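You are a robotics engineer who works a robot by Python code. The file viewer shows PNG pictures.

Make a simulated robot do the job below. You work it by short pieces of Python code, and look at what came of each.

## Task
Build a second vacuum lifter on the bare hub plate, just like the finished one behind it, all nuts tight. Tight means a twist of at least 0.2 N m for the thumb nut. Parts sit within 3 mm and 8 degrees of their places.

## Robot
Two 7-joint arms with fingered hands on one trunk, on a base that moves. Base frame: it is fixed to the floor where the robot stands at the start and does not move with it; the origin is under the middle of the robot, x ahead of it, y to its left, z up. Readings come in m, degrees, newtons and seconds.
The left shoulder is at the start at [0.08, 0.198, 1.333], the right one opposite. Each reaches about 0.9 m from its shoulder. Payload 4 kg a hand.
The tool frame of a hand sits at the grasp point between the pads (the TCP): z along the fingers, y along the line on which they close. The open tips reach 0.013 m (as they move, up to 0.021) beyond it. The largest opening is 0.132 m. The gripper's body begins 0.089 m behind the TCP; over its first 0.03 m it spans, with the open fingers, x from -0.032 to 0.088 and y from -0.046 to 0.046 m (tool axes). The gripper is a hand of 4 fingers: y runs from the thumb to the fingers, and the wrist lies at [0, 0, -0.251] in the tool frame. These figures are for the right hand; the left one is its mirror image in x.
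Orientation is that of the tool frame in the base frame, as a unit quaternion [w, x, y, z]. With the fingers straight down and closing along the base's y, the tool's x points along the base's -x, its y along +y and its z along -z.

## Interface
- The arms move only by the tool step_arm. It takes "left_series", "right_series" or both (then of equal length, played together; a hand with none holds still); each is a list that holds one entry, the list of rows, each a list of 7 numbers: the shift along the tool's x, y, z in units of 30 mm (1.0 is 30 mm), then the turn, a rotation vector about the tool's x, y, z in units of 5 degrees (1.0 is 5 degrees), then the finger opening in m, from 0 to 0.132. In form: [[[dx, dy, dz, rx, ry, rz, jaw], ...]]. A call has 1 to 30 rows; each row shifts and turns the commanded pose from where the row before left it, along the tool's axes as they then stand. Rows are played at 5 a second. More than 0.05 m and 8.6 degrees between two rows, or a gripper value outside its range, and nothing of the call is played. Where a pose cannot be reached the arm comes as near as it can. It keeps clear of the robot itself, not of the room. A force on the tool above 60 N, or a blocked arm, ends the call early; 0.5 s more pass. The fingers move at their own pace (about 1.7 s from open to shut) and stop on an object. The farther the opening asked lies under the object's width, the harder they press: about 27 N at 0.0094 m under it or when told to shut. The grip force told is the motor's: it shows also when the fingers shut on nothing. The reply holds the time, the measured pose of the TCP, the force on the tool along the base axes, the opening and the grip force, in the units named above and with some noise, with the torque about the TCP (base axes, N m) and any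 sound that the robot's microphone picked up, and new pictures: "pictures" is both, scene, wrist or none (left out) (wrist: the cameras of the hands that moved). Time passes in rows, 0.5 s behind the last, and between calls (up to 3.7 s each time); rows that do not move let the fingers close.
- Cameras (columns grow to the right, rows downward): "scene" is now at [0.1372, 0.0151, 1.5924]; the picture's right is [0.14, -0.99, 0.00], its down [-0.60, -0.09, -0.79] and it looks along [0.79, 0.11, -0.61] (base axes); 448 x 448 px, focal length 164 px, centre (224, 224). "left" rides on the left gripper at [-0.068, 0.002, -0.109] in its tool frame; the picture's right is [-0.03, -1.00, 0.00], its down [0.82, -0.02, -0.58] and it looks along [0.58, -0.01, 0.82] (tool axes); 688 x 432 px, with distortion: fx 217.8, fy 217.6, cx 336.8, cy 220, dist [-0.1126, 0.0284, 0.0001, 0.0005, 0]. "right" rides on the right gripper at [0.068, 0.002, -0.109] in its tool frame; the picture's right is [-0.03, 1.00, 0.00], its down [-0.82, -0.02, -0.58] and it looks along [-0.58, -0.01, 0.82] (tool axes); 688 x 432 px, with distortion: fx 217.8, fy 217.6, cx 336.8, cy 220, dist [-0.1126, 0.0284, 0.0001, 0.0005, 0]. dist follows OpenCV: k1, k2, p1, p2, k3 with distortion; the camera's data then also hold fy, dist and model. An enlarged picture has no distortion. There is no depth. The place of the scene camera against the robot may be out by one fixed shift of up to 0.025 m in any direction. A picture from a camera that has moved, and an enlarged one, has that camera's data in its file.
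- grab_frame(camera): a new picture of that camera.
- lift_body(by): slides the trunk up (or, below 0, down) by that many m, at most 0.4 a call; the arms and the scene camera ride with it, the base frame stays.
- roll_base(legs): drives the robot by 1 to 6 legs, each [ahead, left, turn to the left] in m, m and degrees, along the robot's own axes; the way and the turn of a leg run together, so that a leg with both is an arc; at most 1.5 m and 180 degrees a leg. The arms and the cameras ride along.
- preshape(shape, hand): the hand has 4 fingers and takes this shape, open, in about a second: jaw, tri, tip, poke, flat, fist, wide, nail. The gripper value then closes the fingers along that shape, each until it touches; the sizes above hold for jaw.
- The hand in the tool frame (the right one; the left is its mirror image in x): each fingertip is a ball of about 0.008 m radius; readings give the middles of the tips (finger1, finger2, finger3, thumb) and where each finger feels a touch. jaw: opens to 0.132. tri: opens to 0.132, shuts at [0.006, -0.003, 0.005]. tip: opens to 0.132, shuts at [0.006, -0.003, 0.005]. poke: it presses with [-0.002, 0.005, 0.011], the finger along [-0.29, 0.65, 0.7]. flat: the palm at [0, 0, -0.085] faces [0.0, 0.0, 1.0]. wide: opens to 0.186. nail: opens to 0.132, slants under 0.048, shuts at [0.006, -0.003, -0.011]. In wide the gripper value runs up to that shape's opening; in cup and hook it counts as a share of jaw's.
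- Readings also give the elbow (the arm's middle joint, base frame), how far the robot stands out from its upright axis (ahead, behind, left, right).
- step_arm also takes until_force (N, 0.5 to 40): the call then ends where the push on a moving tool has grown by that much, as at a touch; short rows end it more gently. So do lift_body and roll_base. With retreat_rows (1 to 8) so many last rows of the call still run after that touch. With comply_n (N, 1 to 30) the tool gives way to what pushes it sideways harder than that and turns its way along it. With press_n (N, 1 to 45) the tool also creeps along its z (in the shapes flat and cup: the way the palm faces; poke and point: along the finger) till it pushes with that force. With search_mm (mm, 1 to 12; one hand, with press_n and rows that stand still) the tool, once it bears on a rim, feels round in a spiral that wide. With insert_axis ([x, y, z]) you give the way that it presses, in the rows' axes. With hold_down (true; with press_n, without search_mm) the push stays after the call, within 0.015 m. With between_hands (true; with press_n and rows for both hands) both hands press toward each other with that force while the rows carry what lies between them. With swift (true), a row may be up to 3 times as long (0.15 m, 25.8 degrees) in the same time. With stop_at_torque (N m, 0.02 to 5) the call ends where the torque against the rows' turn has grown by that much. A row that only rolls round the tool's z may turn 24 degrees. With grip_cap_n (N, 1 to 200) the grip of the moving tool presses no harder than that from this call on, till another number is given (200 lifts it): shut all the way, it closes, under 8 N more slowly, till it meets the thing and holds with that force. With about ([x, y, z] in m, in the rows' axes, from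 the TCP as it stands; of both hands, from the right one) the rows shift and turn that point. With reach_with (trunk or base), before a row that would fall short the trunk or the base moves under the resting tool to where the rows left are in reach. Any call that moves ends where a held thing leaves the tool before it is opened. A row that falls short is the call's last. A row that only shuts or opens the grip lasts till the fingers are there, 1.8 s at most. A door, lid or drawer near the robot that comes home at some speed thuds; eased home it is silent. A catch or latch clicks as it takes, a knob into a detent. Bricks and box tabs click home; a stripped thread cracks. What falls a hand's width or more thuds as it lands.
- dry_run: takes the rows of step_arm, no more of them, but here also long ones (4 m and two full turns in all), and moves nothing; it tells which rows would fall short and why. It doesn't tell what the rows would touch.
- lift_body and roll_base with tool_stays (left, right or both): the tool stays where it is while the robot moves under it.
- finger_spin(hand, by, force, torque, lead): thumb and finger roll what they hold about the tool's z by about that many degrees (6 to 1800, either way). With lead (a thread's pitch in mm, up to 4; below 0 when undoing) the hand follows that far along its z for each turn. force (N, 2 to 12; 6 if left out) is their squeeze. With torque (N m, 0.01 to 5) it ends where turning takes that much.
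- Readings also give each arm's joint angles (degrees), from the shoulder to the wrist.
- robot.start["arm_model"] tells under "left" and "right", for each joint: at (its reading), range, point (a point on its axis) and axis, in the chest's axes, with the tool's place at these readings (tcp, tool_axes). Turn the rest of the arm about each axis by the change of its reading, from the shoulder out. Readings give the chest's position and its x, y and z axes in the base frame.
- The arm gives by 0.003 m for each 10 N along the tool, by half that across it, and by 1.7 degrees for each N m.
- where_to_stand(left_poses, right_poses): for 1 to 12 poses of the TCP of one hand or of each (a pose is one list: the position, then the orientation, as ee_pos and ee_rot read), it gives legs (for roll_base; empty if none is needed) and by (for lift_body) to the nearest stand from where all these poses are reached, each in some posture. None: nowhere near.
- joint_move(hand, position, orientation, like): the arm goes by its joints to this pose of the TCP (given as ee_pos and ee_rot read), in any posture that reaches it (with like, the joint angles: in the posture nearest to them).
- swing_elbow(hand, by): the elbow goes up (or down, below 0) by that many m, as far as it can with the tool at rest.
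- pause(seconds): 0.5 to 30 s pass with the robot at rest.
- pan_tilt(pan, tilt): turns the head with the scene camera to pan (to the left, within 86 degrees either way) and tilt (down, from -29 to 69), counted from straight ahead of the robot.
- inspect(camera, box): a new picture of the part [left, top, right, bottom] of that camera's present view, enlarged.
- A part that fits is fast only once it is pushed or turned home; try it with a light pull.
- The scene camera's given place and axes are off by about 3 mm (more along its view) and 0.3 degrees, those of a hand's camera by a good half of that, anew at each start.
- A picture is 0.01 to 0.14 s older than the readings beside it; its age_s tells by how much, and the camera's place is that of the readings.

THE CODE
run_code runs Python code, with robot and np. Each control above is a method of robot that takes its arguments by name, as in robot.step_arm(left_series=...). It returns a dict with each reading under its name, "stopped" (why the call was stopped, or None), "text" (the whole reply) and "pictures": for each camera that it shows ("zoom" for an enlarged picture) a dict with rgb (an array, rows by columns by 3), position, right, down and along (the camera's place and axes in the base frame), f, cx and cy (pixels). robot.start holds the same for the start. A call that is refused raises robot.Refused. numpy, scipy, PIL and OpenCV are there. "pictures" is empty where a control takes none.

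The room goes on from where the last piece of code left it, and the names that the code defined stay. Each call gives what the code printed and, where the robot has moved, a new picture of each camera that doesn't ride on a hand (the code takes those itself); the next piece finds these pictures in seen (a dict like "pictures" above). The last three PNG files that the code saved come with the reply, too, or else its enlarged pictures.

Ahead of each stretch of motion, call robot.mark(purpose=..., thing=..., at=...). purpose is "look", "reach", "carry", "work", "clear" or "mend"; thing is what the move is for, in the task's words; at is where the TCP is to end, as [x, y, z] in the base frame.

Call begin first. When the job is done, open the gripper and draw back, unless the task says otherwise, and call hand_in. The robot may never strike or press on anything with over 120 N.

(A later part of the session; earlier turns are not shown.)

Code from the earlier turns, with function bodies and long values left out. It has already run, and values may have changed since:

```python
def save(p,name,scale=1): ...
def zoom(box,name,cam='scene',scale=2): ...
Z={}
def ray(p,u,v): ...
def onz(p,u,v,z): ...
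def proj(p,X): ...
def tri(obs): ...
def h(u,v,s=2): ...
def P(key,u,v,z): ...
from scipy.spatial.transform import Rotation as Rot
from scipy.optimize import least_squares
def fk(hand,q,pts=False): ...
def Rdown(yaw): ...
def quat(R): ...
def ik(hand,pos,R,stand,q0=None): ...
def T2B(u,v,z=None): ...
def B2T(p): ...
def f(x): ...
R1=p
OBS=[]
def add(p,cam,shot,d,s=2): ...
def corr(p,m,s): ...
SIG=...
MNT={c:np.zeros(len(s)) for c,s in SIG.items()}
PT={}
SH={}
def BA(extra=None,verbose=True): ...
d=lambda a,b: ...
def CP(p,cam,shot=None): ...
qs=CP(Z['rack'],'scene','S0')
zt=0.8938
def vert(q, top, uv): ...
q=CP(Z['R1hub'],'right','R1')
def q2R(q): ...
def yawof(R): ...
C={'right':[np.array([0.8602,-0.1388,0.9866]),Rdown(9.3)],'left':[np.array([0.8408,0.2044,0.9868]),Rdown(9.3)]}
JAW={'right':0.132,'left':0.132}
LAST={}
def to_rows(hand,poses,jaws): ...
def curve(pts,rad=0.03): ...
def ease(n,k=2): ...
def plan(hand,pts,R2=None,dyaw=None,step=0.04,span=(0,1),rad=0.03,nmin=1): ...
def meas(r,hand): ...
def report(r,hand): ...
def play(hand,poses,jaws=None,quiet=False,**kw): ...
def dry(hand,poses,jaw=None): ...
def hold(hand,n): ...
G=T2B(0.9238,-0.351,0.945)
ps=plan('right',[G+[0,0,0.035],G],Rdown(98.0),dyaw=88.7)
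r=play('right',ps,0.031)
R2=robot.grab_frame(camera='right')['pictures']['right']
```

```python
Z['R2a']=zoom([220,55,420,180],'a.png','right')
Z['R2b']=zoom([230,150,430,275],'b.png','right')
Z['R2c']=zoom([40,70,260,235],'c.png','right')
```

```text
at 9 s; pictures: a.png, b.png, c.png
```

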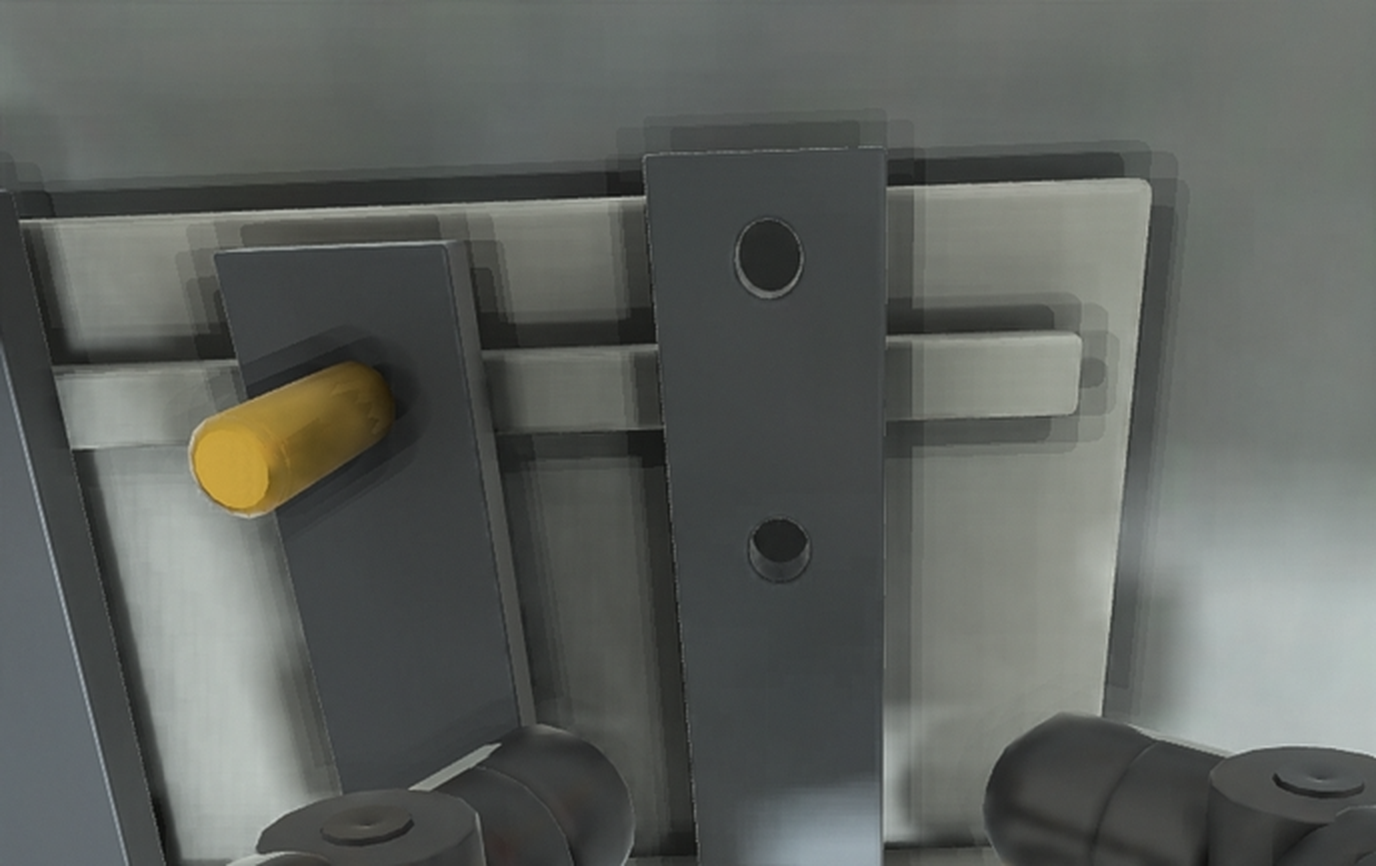

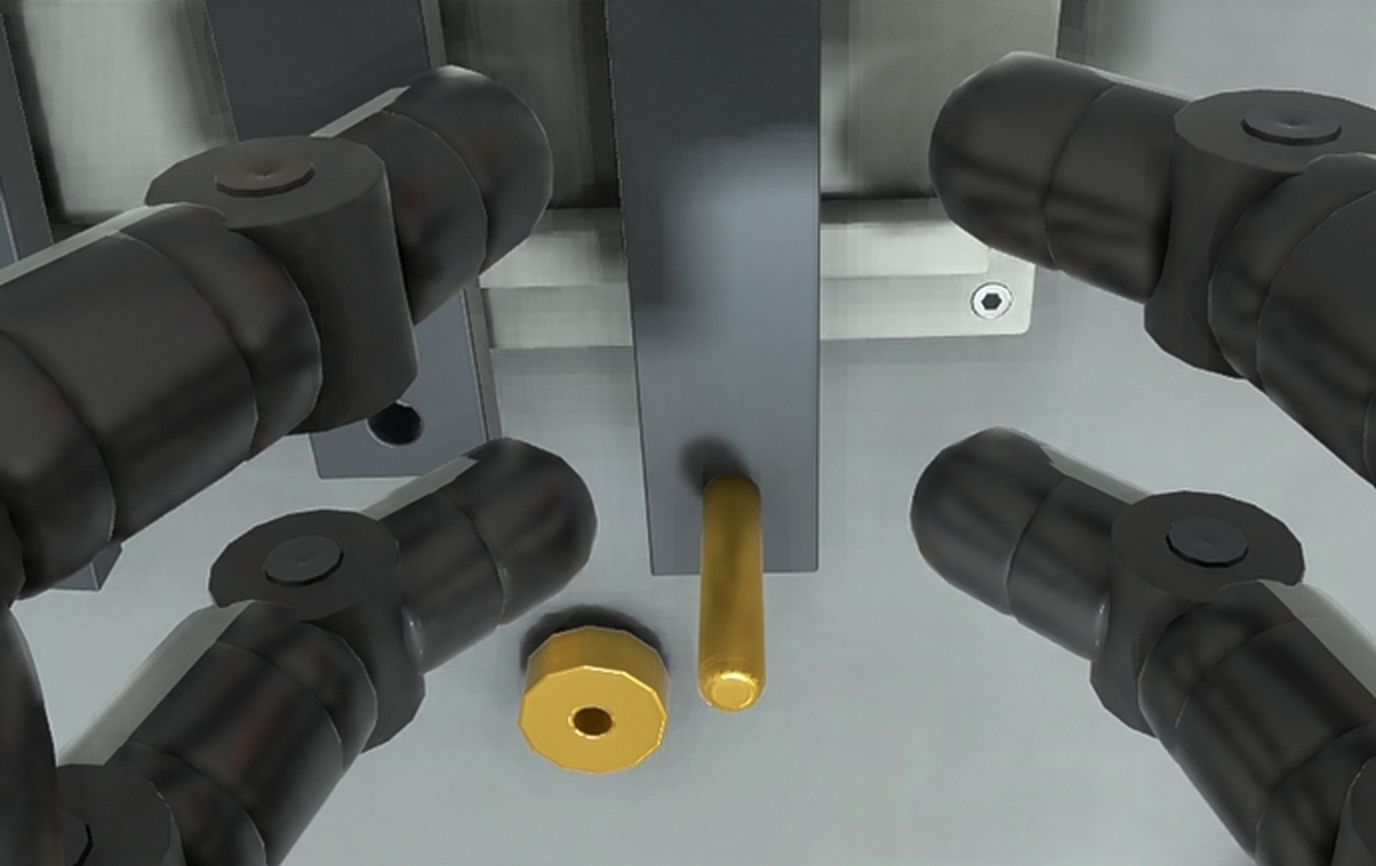

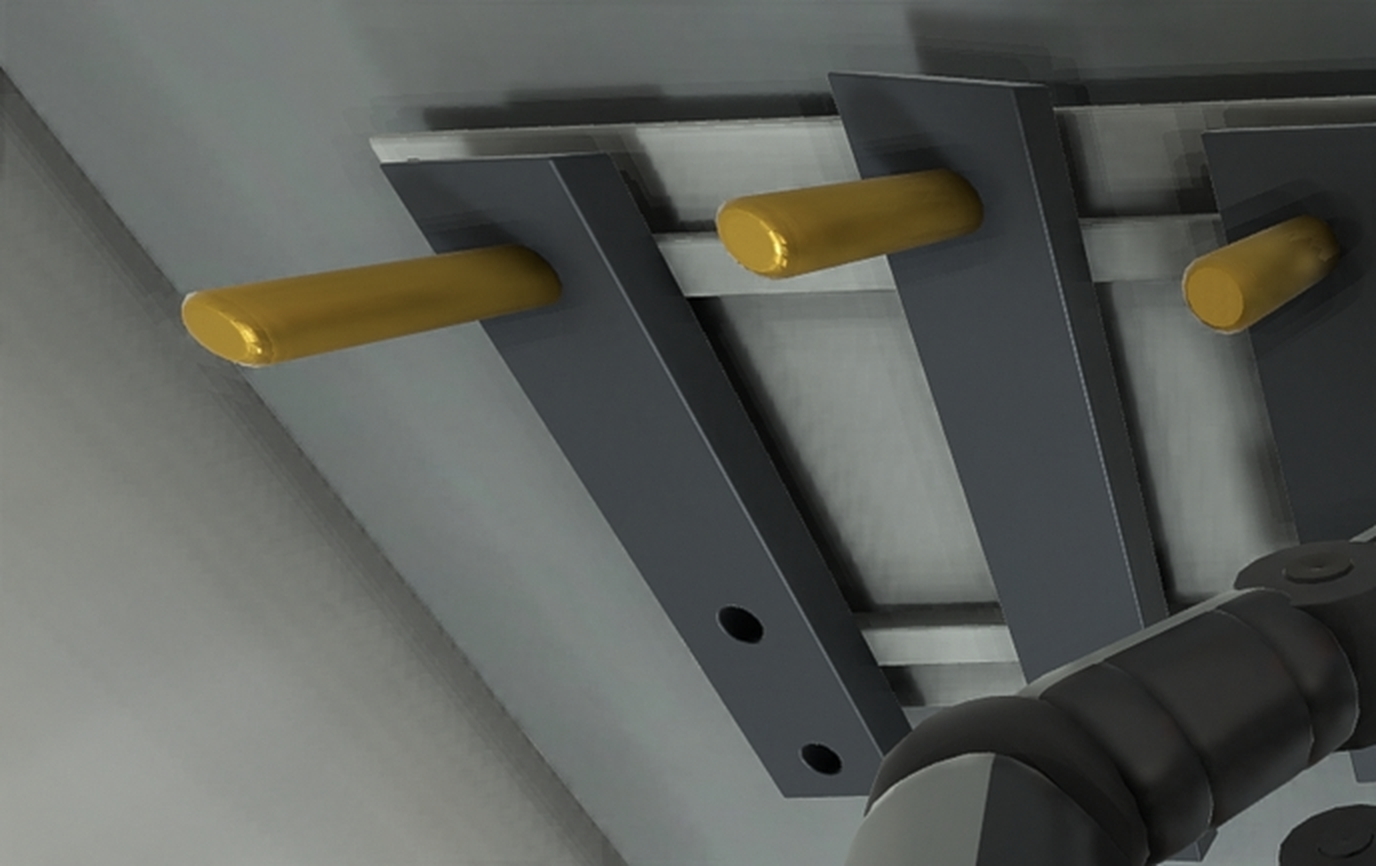

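```python
add(Z['R2a'],'right','R2',dict(a4h1=(769,258),a4h2=(779.5,550),a4c3=(645,155),a4c4=(885,148),a3t=(231,470),a3c3=(216,254),a3c4=(446,243)))
add(Z['R2b'],'right','R2',dict(a4t=(732,690),a4c1=(652,574),a4c2=(817,570),n2=(593,720),a3h1=(397,424),rscr=(991,301)))
add(Z['R2c'],'right','R2',dict(a1h1=(821,759),a1h2=(741,624),a1t=(212,329),a2t=(744,238),a3t=(1215,296),a1c1=(784,797)))
add(R2,'right','R2',dict(n3=(1026,63)))
add(Z['rack'],'scene','S0',dict(a1t=(405.5,229),a2t=(449,293),a3t=(461,345),rscr=(335,525)))
add(Z['R1rack'],'right','R1',dict(a3h1=(726,346),a1c1=(813,685)))
s=BA()
for n in PT: print(n,PT[n])
print(d('sL','sR'),d('pL','pR'),d('cL','cR'),d('sF','sB'),d('pF','pB'),d('a1h1','a1h2'),d('a2h1','a2h2'),d('a4h1','a4h2'),d('a4c1','a4c2'),d('a4h1','a4t'))
print({k:(v*1000).round(1) for k,v in SH.items()})
# camera in the tool frame (as given)
p,R=meas(r,'right'); print(R.T@(R2['position']-p),R.T@R2['right'],R.T@R2['down'],R.T@R2['along'])
def incam(pic,hand):
    p,R=meas(LAST['r'],hand); q=dict(pic); q['position']=R.T@(pic['position']-p)
    for k in('right','down','along'): q[k]=R.T@pic[k]
    return q
q=incam(CP(Z['R2b'],'right'),'right')
print('tips pred',proj(q,np.array(r['right_fingertips']))*2+0.5)
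def onx(q,u,v,x):
    o,d_=ray(q,u,v); return o+d_*(x-o[0])/d_[0]
print('DIP',onx(q,*h(264,173),0.028),onx(q,*h(1291,123),0.028),onx(q,*h(303,558),-0.008),onx(q,*h(1207,541),-0.008))
```

```text
resid S0 a4c2 [ 1.6 -0.4]
scene [  0.5   0.6  -0.3  -1.1  -1.4   0.   -1.2  -8.8 -18.6]
right [-1.   0.8  0.9  0.3 -0.8 -0.6]
left [-0. -0.  0. -0.  0.  0.]
a1h1 [ 1.1172 -0.1559  0.8931]
a1h2 [ 1.1209 -0.1838  0.8931]
a2h1 [ 1.0618 -0.1463  0.8926]
a2h2 [ 1.0622 -0.1743  0.8933]
a3h2 [ 1.0085 -0.1994  0.8944]
a4c1 [ 0.97   -0.1497  0.8927]
a4c2 [ 0.9466 -0.1526  0.8924]
a4h1 [ 0.9753 -0.2723  0.893 ]
a4h2 [ 0.9714 -0.2445  0.8931]
a4t [ 0.9602 -0.1648  0.9316]
cL [ 0.7559 -0.0018  0.8848]
cR [ 0.7638 -0.035   0.8847]
n1 [0.8301 0.2596 0.8748]
n2 [ 0.9773 -0.1022  0.875 ]
n3 [ 0.8578 -0.322   0.8751]
n4 [ 1.002  -0.4062  0.876 ]
pB [ 0.7892 -0.0114  0.8835]
pF [ 0.7306 -0.0254  0.8838]
pL [0.7466 0.0372 0.8837]
pR [ 0.7731 -0.0737  0.8834]
sB [ 0.8164 -0.0046  0.8971]
sF [ 0.7031 -0.032   0.8981]
sL [0.7402 0.0651 0.8973]
sR [ 0.7797 -0.1011  0.8977]
scrB [ 0.8063 -0.0567  0.8751]
scrF [0.7137 0.0198 0.8751]
a1c1 [ 1.1281 -0.1453  0.8924]
a1t [ 1.1309 -0.2381  0.9307]
a2t [ 1.0681 -0.2543  0.9306]
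a3c3 [ 1.0394 -0.2643  0.87  ]
a3c4 [ 1.0129 -0.2684  0.87  ]
a3h1 [ 1.0057 -0.1718  0.8932]
a3t [ 1.0183 -0.2541  0.9312]
a4c3 [ 0.9904 -0.2793  0.87  ]
a4c4 [ 0.9638 -0.2829  0.87  ]
rscr [ 0.9266 -0.1895  0.8754]
170.78 114.06 34.1 116.55 60.2 28.2 27.98 28.04 23.54 108.5
{'R0': array([-0. ,  0.1, -0.2, -0.2,  0.4,  0.1]), 'R1': array([ 0. , -0.2,  0.1, -0.3,  0.2,  0.5]), 'S0': array([-0.1, -0. , -0. , -0.1,  0.3,  0.4]), 'S1': array([ 0.1, -0. ,  0. , -0. , -0.3, -0.3]), 'R2': array([-0. ,  0.1,  0.1,  0.6,  0.2, -0.6])}
[ 0.0679  0.0024 -0.1087] [-0.0239  0.9997  0.    ] [-0.8159 -0.0196 -0.5778] [-0.5777 -0.0139  0.8161]
tips pred [[1022.0477  183.257 ]
 [ 973.6065  523.342 ]
 [ 511.3151  524.5833]
 [ 458.7811  192.6985]]
DIP [ 0.028  -0.0321 -0.0156] [ 0.028   0.0391 -0.0108] [-0.008  -0.0374 -0.0121] [-0.008   0.0388 -0.012 ]
at 9 s; pictures: none, as the robot has not moved
```

```python
G=C['right'][0].copy(); G[2]=0.8952
ps=plan('right',[G],step=0.012)
r=play('right',ps,0.031,until_force=6)
def shot(hand='right',box=None,name='a.png'):
    if box is None:
        p=robot.grab_frame(camera=hand)['pictures'][hand]; save(p,name,2); return p
    return zoom(box,name,hand)
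p=shot(box=[220,110,460,260],name='b.png')
if not r['stopped']:
    r=play('right',hold('right',2),0.0,grip_cap_n=24)
    Z['g4']=shot(box=[220,110,460,260],name='c.png')
```

```text
t=11.1 right pos [ 0.9632 -0.2136  0.8956] d(mm) [-1.6  0.4  0.4] yaw 97.87 drot [-0.1   0.24 -0.13] F [1.1, -0.8, 1.7] T [0.0, -0.02, -0.03] open 0.0306 grip 0.0 stopped None
    right_fingertips: [[0.0174, 0.0236, 0.0041], [-0.0184, 0.0222, 0.0049], [-0.0178, -0.0231, 0.0053], [0.0174, -0.0234, 0.0047]]
    right_touch: [-, -, [-0.0175, -0.0237, 0.0153], -]
    right_joint angles: [2.9, -26.5, 75.6, 58.0, 128.5, 136.7, -53.1]
    right joints allow a turn about the tool's z of: [240.0, -120.0]
    chest position: [0.477, -0.0737, 1.3263]
t=12.2 right pos [ 0.9644 -0.2135  0.8968] d(mm) [-0.4  0.5  1.6] yaw 97.87 drot [-0.1   0.24 -0.13] F [0.7, 0.9, 0.5] T [-0.02, 0.02, 0.0] open 0.0208 grip 24.0 stopped None
    right_mean force: [0.28, -0.1, 1.57]
    right_fingertips: [[0.0181, 0.017, 0.0048], [-0.0181, 0.0157, 0.0038], [-0.0178, -0.0171, 0.0038], [0.0176, -0.0153, 0.004]]
    right_touch: [[0.0184, 0.0125, 0.0053], [-0.0178, 0.0116, 0.004], [-0.0187, -0.0127, 0.0037], [0.0182, -0.0122, 0.0044]]
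    right_joint angles: [2.9, -26.6, 75.5, 58.0, 128.5, 136.6, -53.0]
    right joints allow a turn about the tool's z of: [240.0, -120.0]
    chest position: [0.4774, -0.0738, 1.3262]
at 12 s; pictures: scene, b.png, c.png
```

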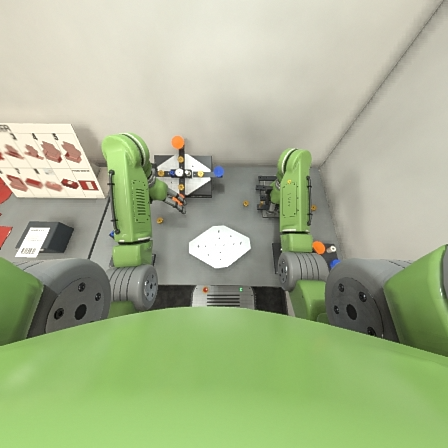

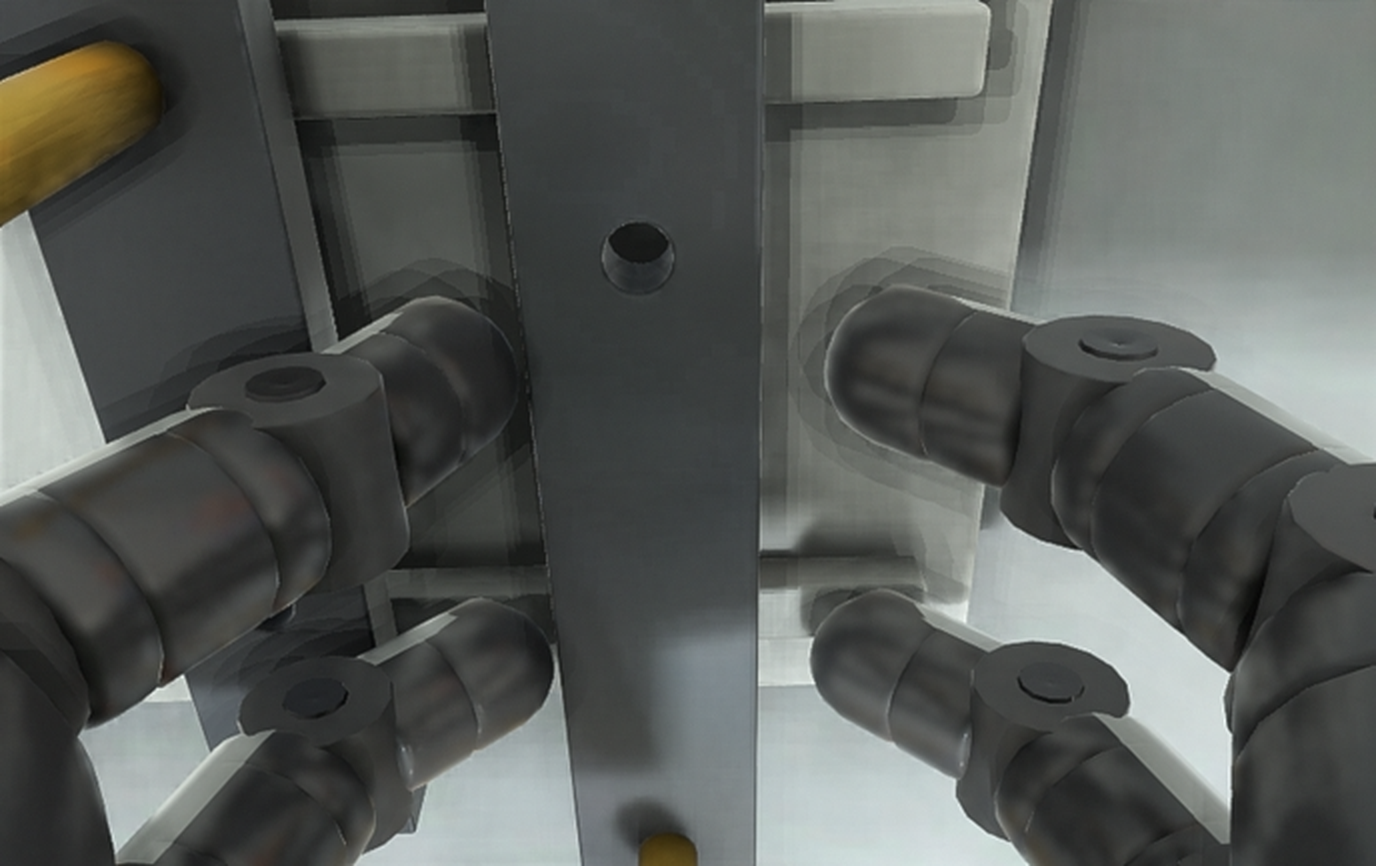

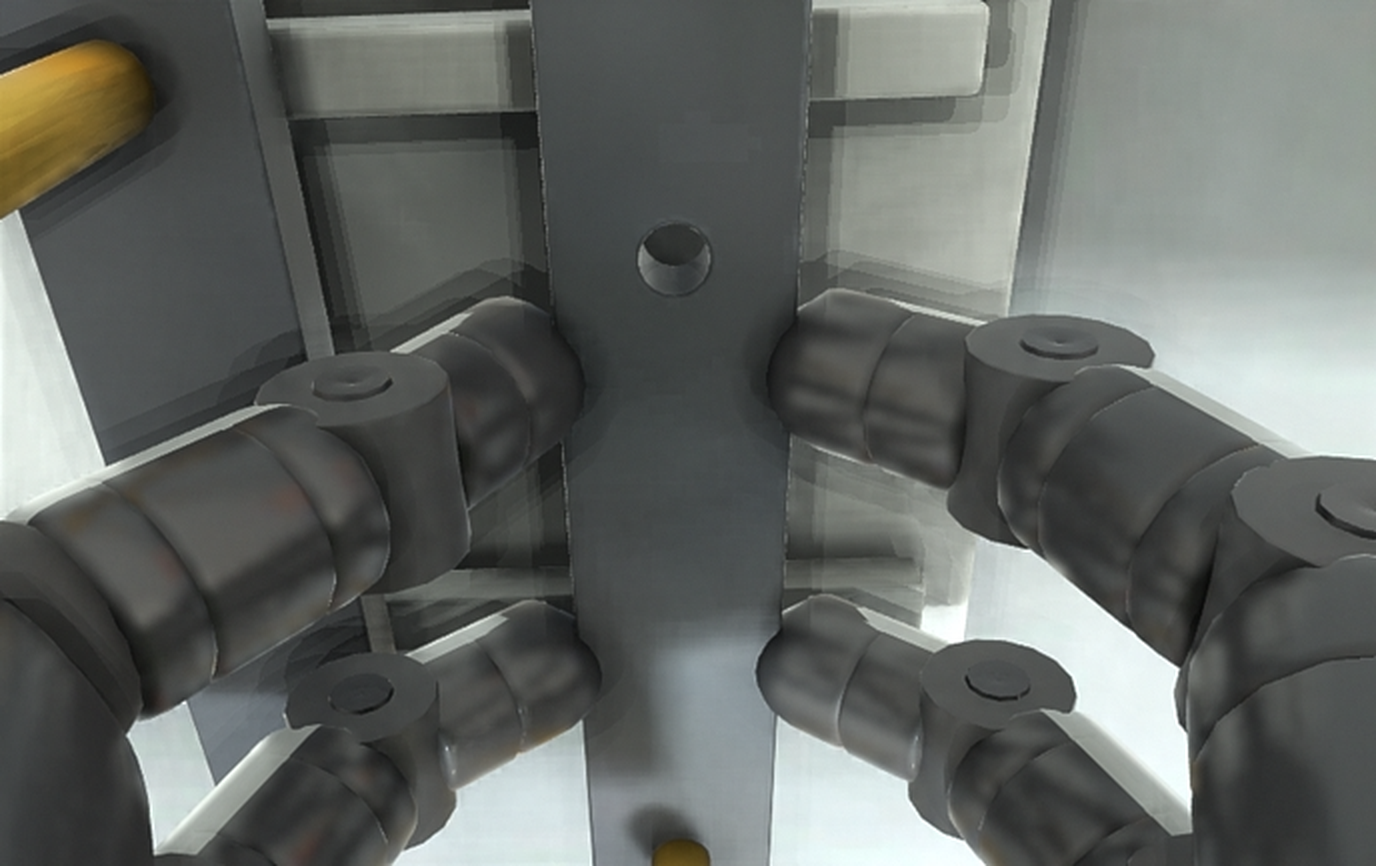

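```python
robot.mark(purpose='carry',thing='long arm',at=[0.733,0.095,0.89])
G=C['right'][0]+[0,0,0.03]
r=play('right',plan('right',[G],step=0.012))
Z['g4b']=shot(box=[220,110,460,260],name='a.png')
Z['g4c']=shot(box=[240,30,440,155],name='b.png')
Z['g4d']=shot(box=[240,200,440,325],name='c.png')
```

```text
t=13.5 right pos [ 0.9635 -0.2146  0.9254] d(mm) [-1.3 -0.6  0.2] yaw 97.87 drot [-0.1   0.24 -0.13] F [0.0, 0.5, -1.1] T [0.0, 0.03, -0.01] open 0.0207 grip 24.6 stopped None
    right_fingertips: [[0.0181, 0.017, 0.0048], [-0.0181, 0.0157, 0.0038], [-0.0178, -0.0171, 0.0038], [0.0176, -0.0153, 0.004]]
    right_touch: [[0.0174, 0.0111, 0.0039], [-0.0183, 0.0125, 0.0038], [-0.0174, -0.0122, 0.0035], [0.0176, -0.0122, 0.0036]]
    right_joint angles: [2.9, -28.0, 81.6, 56.3, 124.4, 142.2, -57.1]
    right joints allow a turn about the tool's z of: [240.0, -120.0]
    chest position: [0.4773, -0.0738, 1.3263]
at 14 s; pictures: scene, a.png, b.png, c.png
```

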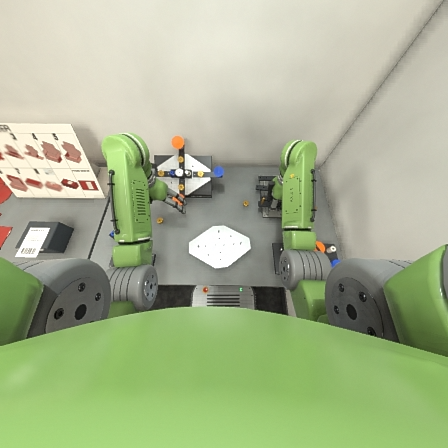

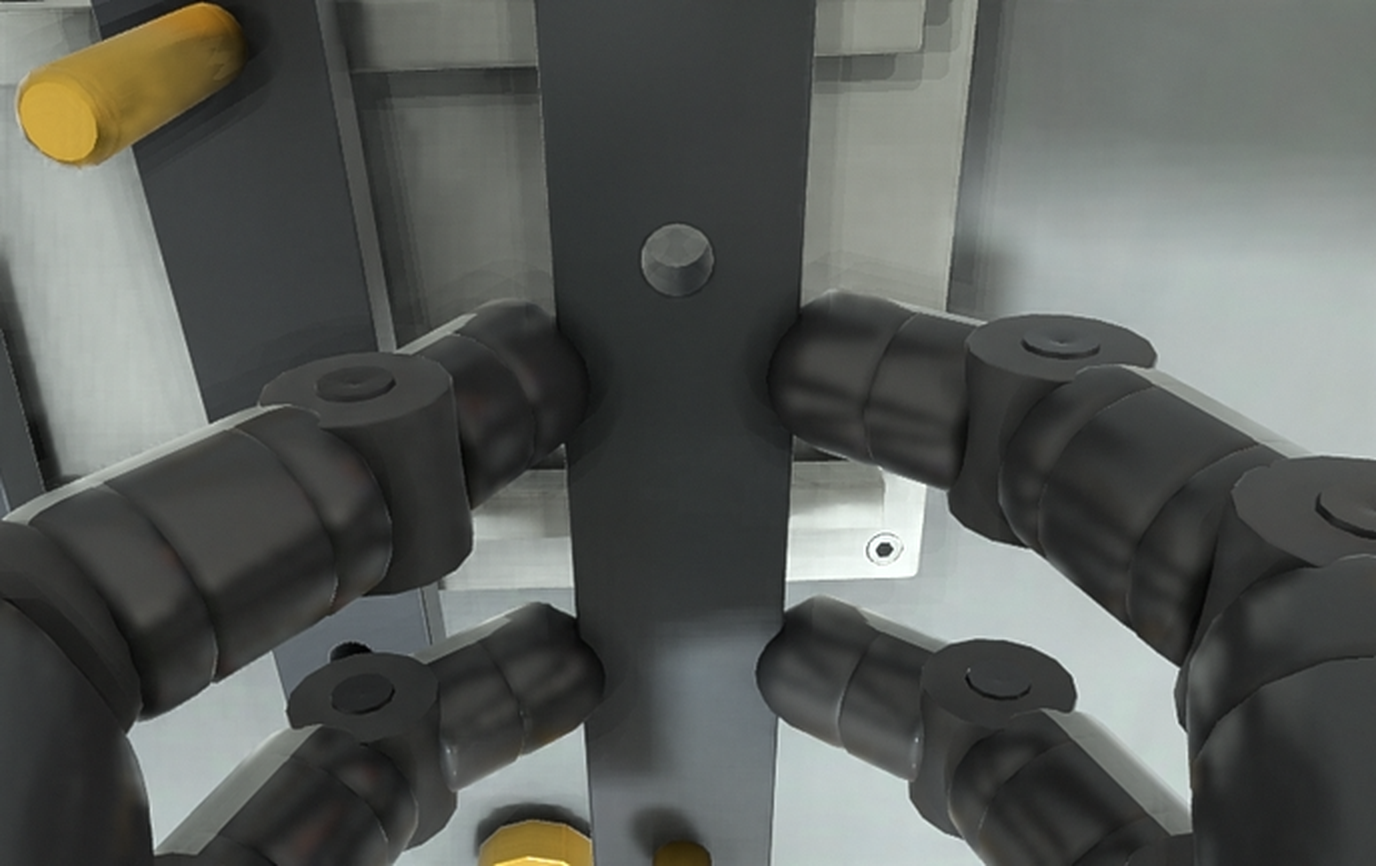

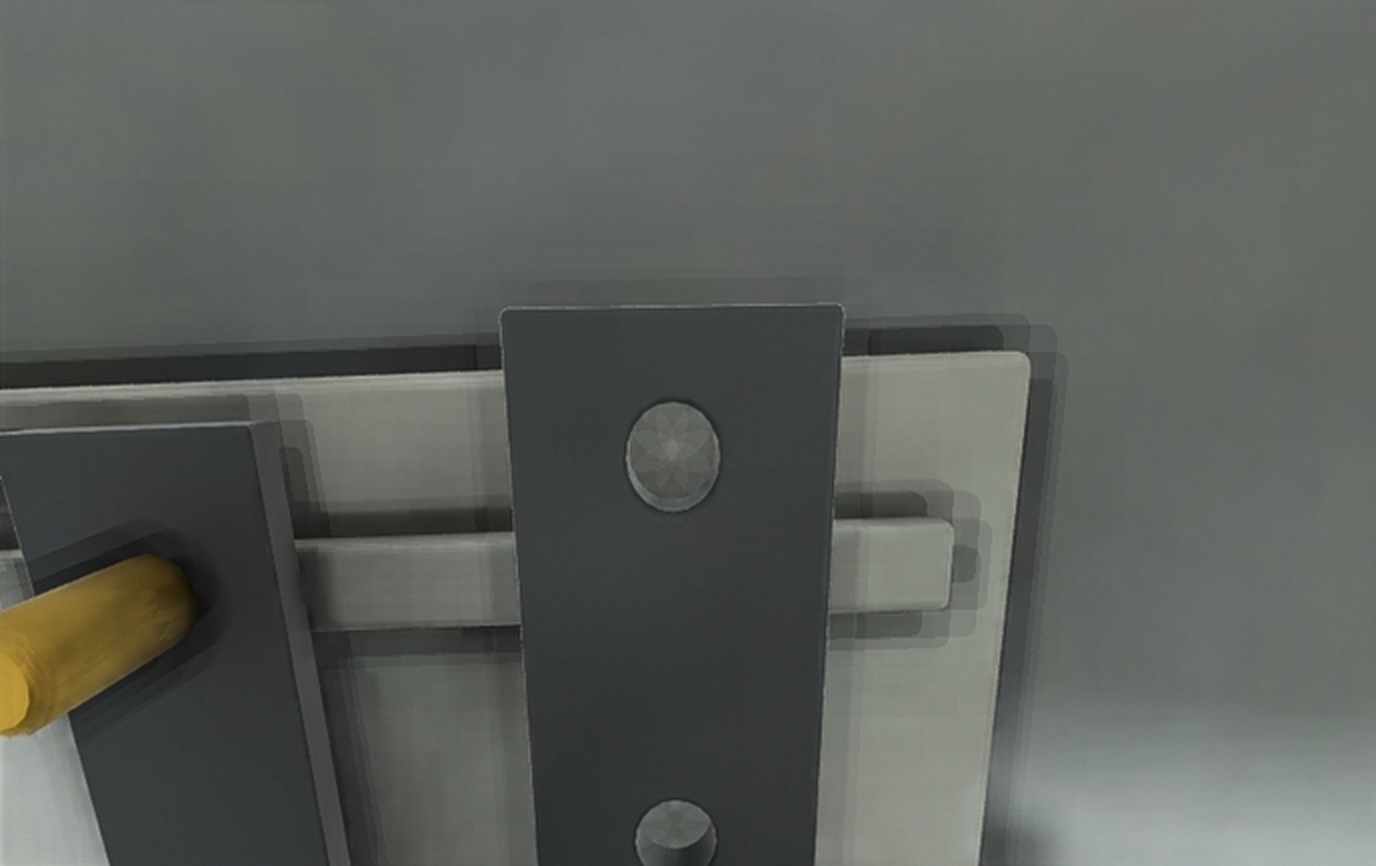

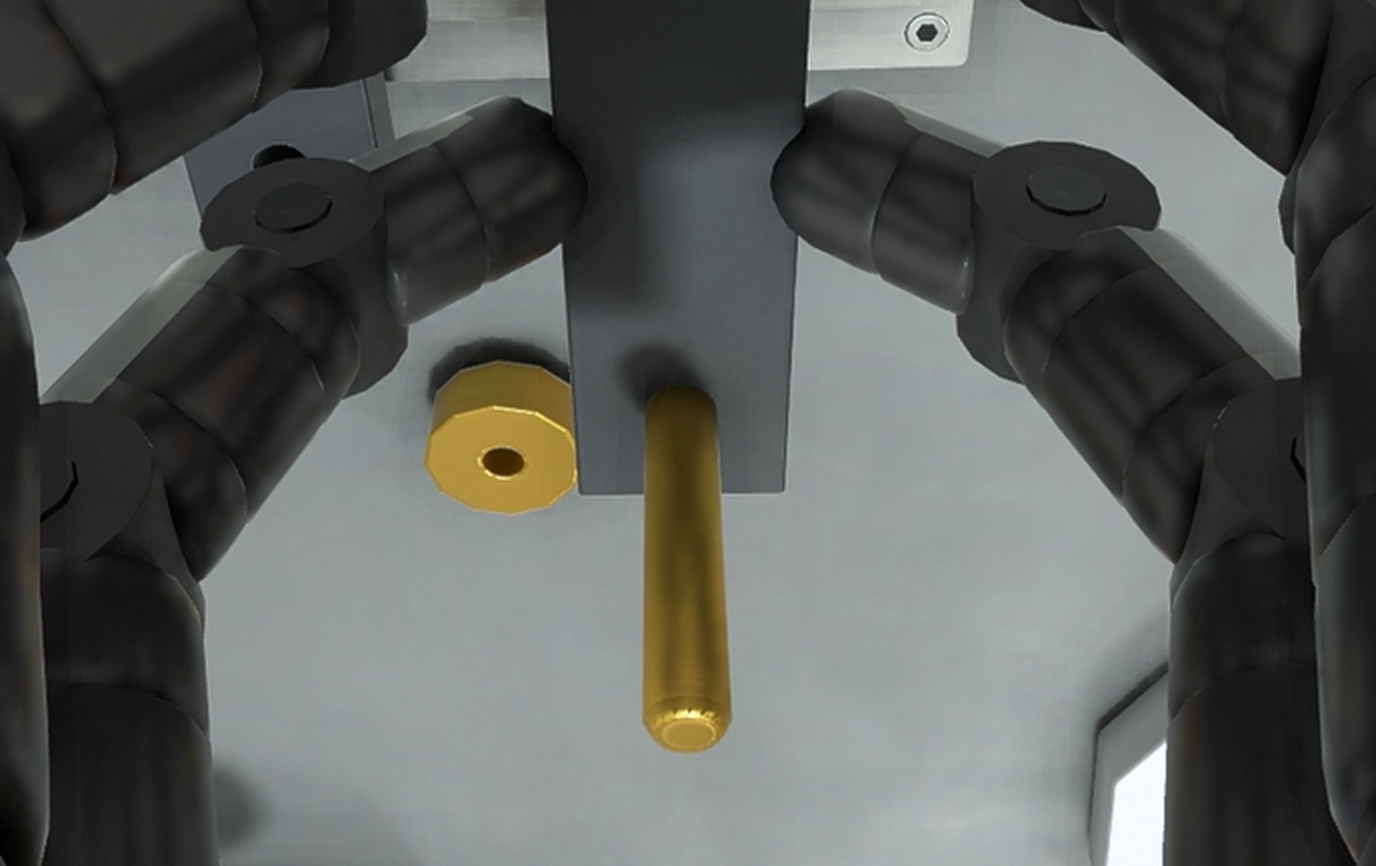

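```python
CAMT={'right':dict(position=np.array([0.0679,0.0024,-0.1087]),right=np.array([-0.0239,0.9997,0.]),down=np.array([-0.8159,-0.0196,-0.5778]),along=np.array([-0.5777,-0.0139,0.8161]))}
def toolcam(pic,hand='right'):
    q=dict(pic); q.update(CAMT[hand]); return corr(q,MNT[hand],np.zeros(6))
D=np.diag([-1.,1,-1])
def pnp(obs,x0,hand='right',level=None):
    # obs: (picture, model point (z up), u, v); returns origin and axes in the tool frame
    qs={id(o[0]):toolcam(o[0],hand) for o in obs}
    def Rm(x): return Rot.from_rotvec([x[4],x[5],0]).as_matrix()@D@Rot.from_euler('z',x[3]).as_matrix()
    def f(x):
        R=Rm(x); e=np.concatenate([proj(qs[id(p)],x[:3]+R@np.array(X))[0]-h(u,v) for p,X,u,v in obs])
        return np.r_[e,x[4:6]/level] if level else e
    s=least_squares(f,np.r_[x0[:3],np.radians(x0[3]),0,0],x_scale=[.001]*3+[.01]*3)
    print('pnp',(s.x[:3]*1000).round(2),'yaw,tilt',np.degrees(s.x[3:]).round(2),'rms',np.sqrt(np.mean(s.fun**2)).round(2))
    return s.x[:3],Rm(s.x)
W=0.0118
def BAR(long): 
    L=0.108 if long else 0.083
    return dict(h1=(0,0,0),h2=(0.028,0,0),t=(L+0.0005,0,0.0382),iL=(-0.009,W,0),iR=(-0.009,-W,0),oL=(L+0.0155,W,0),oR=(L+0.0155,-W,0))
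B=BAR(True)
inh=pnp([(Z['g4c'],B['h1'],673,456),(Z['g4b'],B['h2'],677.5,259.5),(Z['g4c'],B['iR'],501,309),(Z['g4c'],B['iL'],843,304),(Z['g4d'],B['t'],688,733),(Z['g4d'],B['oR'],579,493),(Z['g4d'],B['oL'],785,491)],[0.06,0,0.003,0])
r=robot.preshape(shape='nail',hand='left'); print(r['text'])
```

```text
pnp [59.52  1.46  1.81] yaw,tilt [-0.69  0.4   0.92] rms 1.77
t: 14.4
left_ee_pos: [0.8404, 0.2043, 0.9874]
left_ee_rot: [-0.001, -0.082, 0.997, 0.0]
left_ft_force: [0.8, -0.7, 0.1]
left_ft_torque: [0.02, 0.01, -0.03]
left_opening: 0.1321
left_grasp_force: 0.1
left_shape: nail
left_fingertips: [[-0.0182, 0.0736, 0.0052], [0.0178, 0.0739, 0.0046], [0.0184, -0.0746, 0.0048], [-0.0185, -0.074, 0.0049]]
left_joint angles: [3.4, -44.6, 96.3, 65.6, 108.3, 161.2, -165.1]
left_elbow: [0.5602, 0.1459, 1.1315]
right_ee_pos: [0.9636, -0.2146, 0.9257]
right_ee_rot: [0.002, 0.754, -0.657, -0.001]
right_ft_force: [-0.5, -0.6, -0.7]
right_ft_torque: [0.0, -0.02, -0.01]
right_opening: 0.0207
right_grasp_force: 24.5
right_shape: jaw
right_fingertips: [[0.0181, 0.017, 0.0048], [-0.0181, 0.0157, 0.0038], [-0.0178, -0.0171, 0.0038], [0.0176, -0.0153, 0.004]]
right_touch: [[0.0185, 0.0111, 0.0045], [-0.0183, 0.0114, 0.0035], [-0.0184, -0.0121, 0.0034], [0.0176, -0.0113, 0.0042]]
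right_joint angles: [2.9, -28.0, 81.6, 56.2, 124.4, 142.2, -57.1]
right_elbow: [0.6656, -0.2447, 1.1087]
trunk travel left (down, up): [-0.736, 0.104]
robot x, y, heading: [0.4744, -0.0753, 9.4]
stands out: [0.519, 0.275, 0.3, 0.312]
chest position: [0.4772, -0.0738, 1.3263]
chest axes: [[0.987, 0.1609, -0.0015], [-0.1609, 0.987, 0.0001], [0.0015, 0.0002, 1.0]]
head pan, tilt: [0.0, 66.0]
at 14 s; pictures: scene
```

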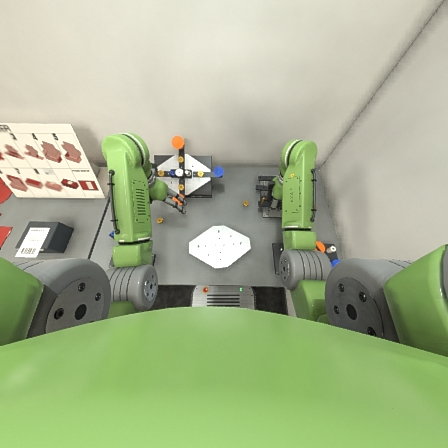

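```python
def play2(pl,pr,jl=None,jr=None,**kw):
    n=max(len(pl),len(pr)); pl=pl+[pl[-1]]*(n-len(pl)); pr=pr+[pr[-1]]*(n-len(pr))
    jl=JAW['left'] if jl is None else jl; jr=JAW['right'] if jr is None else jr
    jl=[jl]*n if np.isscalar(jl) else list(jl)+[jl[-1]]*(n-len(jl)); jr=[jr]*n if np.isscalar(jr) else list(jr)+[jr[-1]]*(n-len(jr))
    for i in range(0,n,30):
        a=to_rows('left',pl[i:i+30],jl[i:i+30]); b=to_rows('right',pr[i:i+30],jr[i:i+30])
        r=robot.step_arm(left_series=[a],right_series=[b],**kw); k=min(i+30,n)-1
        C['left']=[pl[k][0].copy(),pl[k][1].copy()]; C['right']=[pr[k][0].copy(),pr[k][1].copy()]; JAW['left']=jl[k]; JAW['right']=jr[k]; LAST['r']=r
        if r['stopped']: break
    report(r,'left'); report(r,'right'); return r
def dry2(pl,pr):
    n=max(len(pl),len(pr)); pl=pl+[pl[-1]]*(n-len(pl)); pr=pr+[pr[-1]]*(n-len(pr))
    if n>30: pl=pl[::2]+[pl[-1]]; pr=pr[::2]+[pr[-1]]; n=len(pl)
    print(robot.dry_run(left_series=[to_rows('left',pl,[JAW['left']]*n)],right_series=[to_rows('right',pr,[JAW['right']]*n)])['text'])
HY=13.37
Rr=Rdown(HY+90+0.69)
h2t=inh[0]+inh[1]@np.array(B['h2'])
Gr=np.r_[PT['sL'][:2],0.8975+0.007+0.0095]-Rr@h2t; print(Gr)
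Rl=Rdown(103); Gl=np.r_[PT['n1'][:2],0.925]-Rl@np.array([-0.006,-0.003,0])
pr=plan('right',[C['right'][0]+[0,0,0.035],Gr+[0,0,0.035],Gr],Rr,rad=0.05,step=0.035)
pl=plan('left',[Gl+[0,0,0.05],Gl],Rl,dyaw=93.7)
print(len(pl),len(pr)); dry2(pl,pr)
```

```text
[0.7336 0.0959 0.9163]
14 15
left hand would fall short: row 5, 6, 7, 8, 9 (row 5: the arm would meet the robot's body; short by 0.008 m and 8.0 degrees; another posture of the arm reaches the last pose; with reach_with the robot looks for a place from which the rows are in reach)
left fingertips at the last pose, as now bent (base frame): [[0.752, 0.254, 0.921], [0.76, 0.219, 0.921], [0.904, 0.253, 0.921], [0.896, 0.288, 0.921]]
right fingertips at the last pose, as now bent (base frame): [[0.721, 0.074, 0.912], [0.713, 0.11, 0.913], [0.745, 0.118, 0.913], [0.753, 0.082, 0.913]]
at 14 s; pictures: scene
```

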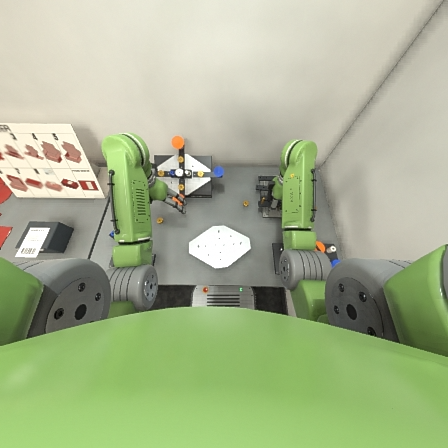

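```python
for sp,via in [((0,1),[Gl]),((0.3,1),[Gl]),((0.5,1),[Gl])]:
    pl=plan('left',via,Rl,dyaw=93.7,span=sp); print(sp,len(pl)); dry('left',pl,0.036); dry('left',pl,0.132)
for cz in (1.326,1.38,1.42):
    st=(0.477,-0.074,9.3,cz)
    print(cz,[ (ik('right',p,Rdown(98),st)[0][[1,2,3,5]].round(),round(ik('right',p,Rdown(98),st)[1],1)) for p in ([1.125,-0.2,0.895],[0.65,-0.045,0.99],[0.73,-0.33,0.97])])
```

```text
(0, 1) 14
every row is in reach
every row is in reach
(0.3, 1) 18
every row is in reach
every row is in reach
(0.5, 1) 25
every row is in reach
every row is in reach
1.326 [(array([ 23.,  44.,  31., 122.]), np.float64(0.0)), (array([-66.,  84., 102., 164.]), np.float64(12.3)), (array([-66.,  61., 125., 164.]), np.float64(12.5))]
1.38 [(array([ 25.,  35.,  31., 111.]), np.float64(0.0)), (array([-66.,  81.,  97., 147.]), np.float64(0.0)), (array([-66.,  60., 118., 146.]), np.float64(0.0))]
1.42 [(array([ 29.,  27.,  29., 102.]), np.float64(0.0)), (array([-62.,  74.,  96., 137.]), np.float64(0.0)), (array([-66.,  57., 113., 132.]), np.float64(0.0))]
at 14 s; pictures: scene
```

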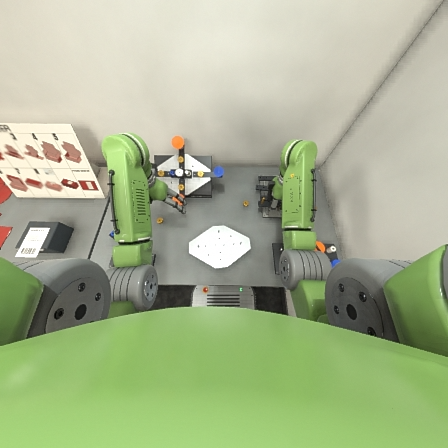

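```python
robot.mark(purpose='carry',thing='long arm',at=[float(x) for x in Gr])
r=robot.lift_body(by=0.06); 
for hd in C: C[hd][0]=C[hd][0]+[0,0,0.06]
report(r,'left'); report(r,'right')
pr=plan('right',[Gr+[0,0,0.04],Gr],Rr,rad=0.05,step=0.03)
pl=plan('left',[Gl+[0,0,0.03],Gl],Rl,dyaw=93.7)
print(len(pl),len(pr)); dry2(pl,pr)
```

```text
t=15.7 left pos [0.8414 0.2048 1.0469] d(mm) [0.6 0.4 0.1] yaw 9.40 drot [-0.01  0.11  0.1 ] F [0.3, -1.1, -0.1] T [0.0, 0.01, 0.01] open 0.1321 grip 0.2 stopped None
    left_fingertips: [[-0.0182, 0.0736, 0.0052], [0.0178, 0.0739, 0.0046], [0.0184, -0.0746, 0.0048], [-0.0185, -0.074, 0.0049]]
    left_joint angles: [3.4, -44.0, 96.0, 65.9, 106.3, 163.4, -167.1]
    chest position: [0.4793, -0.073, 1.3845]
t=15.7 right pos [ 0.9623 -0.2153  0.9846] d(mm) [-2.5 -1.3 -0.6] yaw 97.87 drot [-0.1   0.24 -0.13] F [-0.4, 0.4, -0.4] T [0.02, -0.01, 0.03] open 0.0207 grip 23.8 stopped None
    right_fingertips: [[0.0181, 0.017, 0.0048], [-0.0181, 0.0157, 0.0038], [-0.0178, -0.0171, 0.0038], [0.0176, -0.0153, 0.004]]
    right_touch: [[0.018, 0.0124, 0.0044], [-0.0181, 0.0113, 0.0043], [-0.0177, -0.0126, 0.0037], [0.0185, -0.0122, 0.0041]]
    right_joint angles: [2.9, -28.3, 82.5, 55.7, 124.4, 142.2, -57.2]
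    chest position: [0.4793, -0.073, 1.3845]
14 16
every row is in reach
left fingertips at the last pose, as now bent (base frame): [[0.751, 0.255, 0.921], [0.76, 0.219, 0.921], [0.904, 0.253, 0.921], [0.896, 0.288, 0.921]]
right fingertips at the last pose, as now bent (base frame): [[0.72, 0.074, 0.912], [0.712, 0.109, 0.913], [0.744, 0.117, 0.913], [0.752, 0.081, 0.913]]
at 16 s; pictures: scene
```

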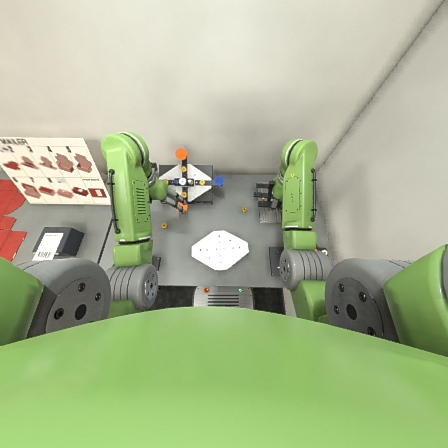

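```python
r=play2(pl,pr,jl=0.037)
R3=shot('right',name='a.png'); Z['R3']=shot(box=[240,30,440,180],name='b.png'); L3=shot('left',name='c.png')
```

```text
t=19.9 left pos [0.8279 0.2551 0.9265] d(mm) [-0.6  2.   1.5] yaw 103.07 drot [-0.27  0.21  0.07] F [-0.2, -0.2, 0.0] T [0.04, 0.0, -0.01] open 0.0356 grip 0.1 stopped None
    left_fingertips: [[-0.0182, 0.0258, -0.0109], [0.018, 0.0255, -0.0111], [0.018, -0.0258, -0.011], [-0.0182, -0.0268, -0.0109]]
    left_joint angles: [12.4, -28.9, 56.5, 83.1, 123.0, 144.2, -65.7]
    left joints allow a turn about the tool's z of: [110.0, -250.0]
    right joints allow a turn about the tool's z of: [180.0, -190.0]
    chest position: [0.4777, -0.0727, 1.3838]
t=19.9 right pos [0.7332 0.0965 0.9156] d(mm) [-0.4  0.6 -0.7] yaw 103.81 drot [-0.11  0.23 -0.25] F [-0.6, -0.2, -0.8] T [0.01, -0.02, -0.04] open 0.0207 grip 23.4 stopped None
    right_fingertips: [[0.0184, 0.0174, 0.0042], [-0.0181, 0.0157, 0.0038], [-0.0178, -0.0171, 0.0038], [0.0176, -0.0153, 0.004]]
    right_touch: [[0.0183, 0.0118, 0.0044], [-0.0177, 0.0117, 0.0035], [-0.0181, -0.0123, 0.0036], [0.0177, -0.0126, 0.0036]]
    right_joint angles: [-58.2, -19.0, 57.2, 68.4, 129.2, 135.8, 2.8]
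    left joints allow a turn about the tool's z of: [110.0, -250.0]
    right joints allow a turn about the tool's z of: [180.0, -190.0]
    chest position: [0.4777, -0.0727, 1.3838]
at 20 s; pictures: scene, a.png, b.png, c.png
```

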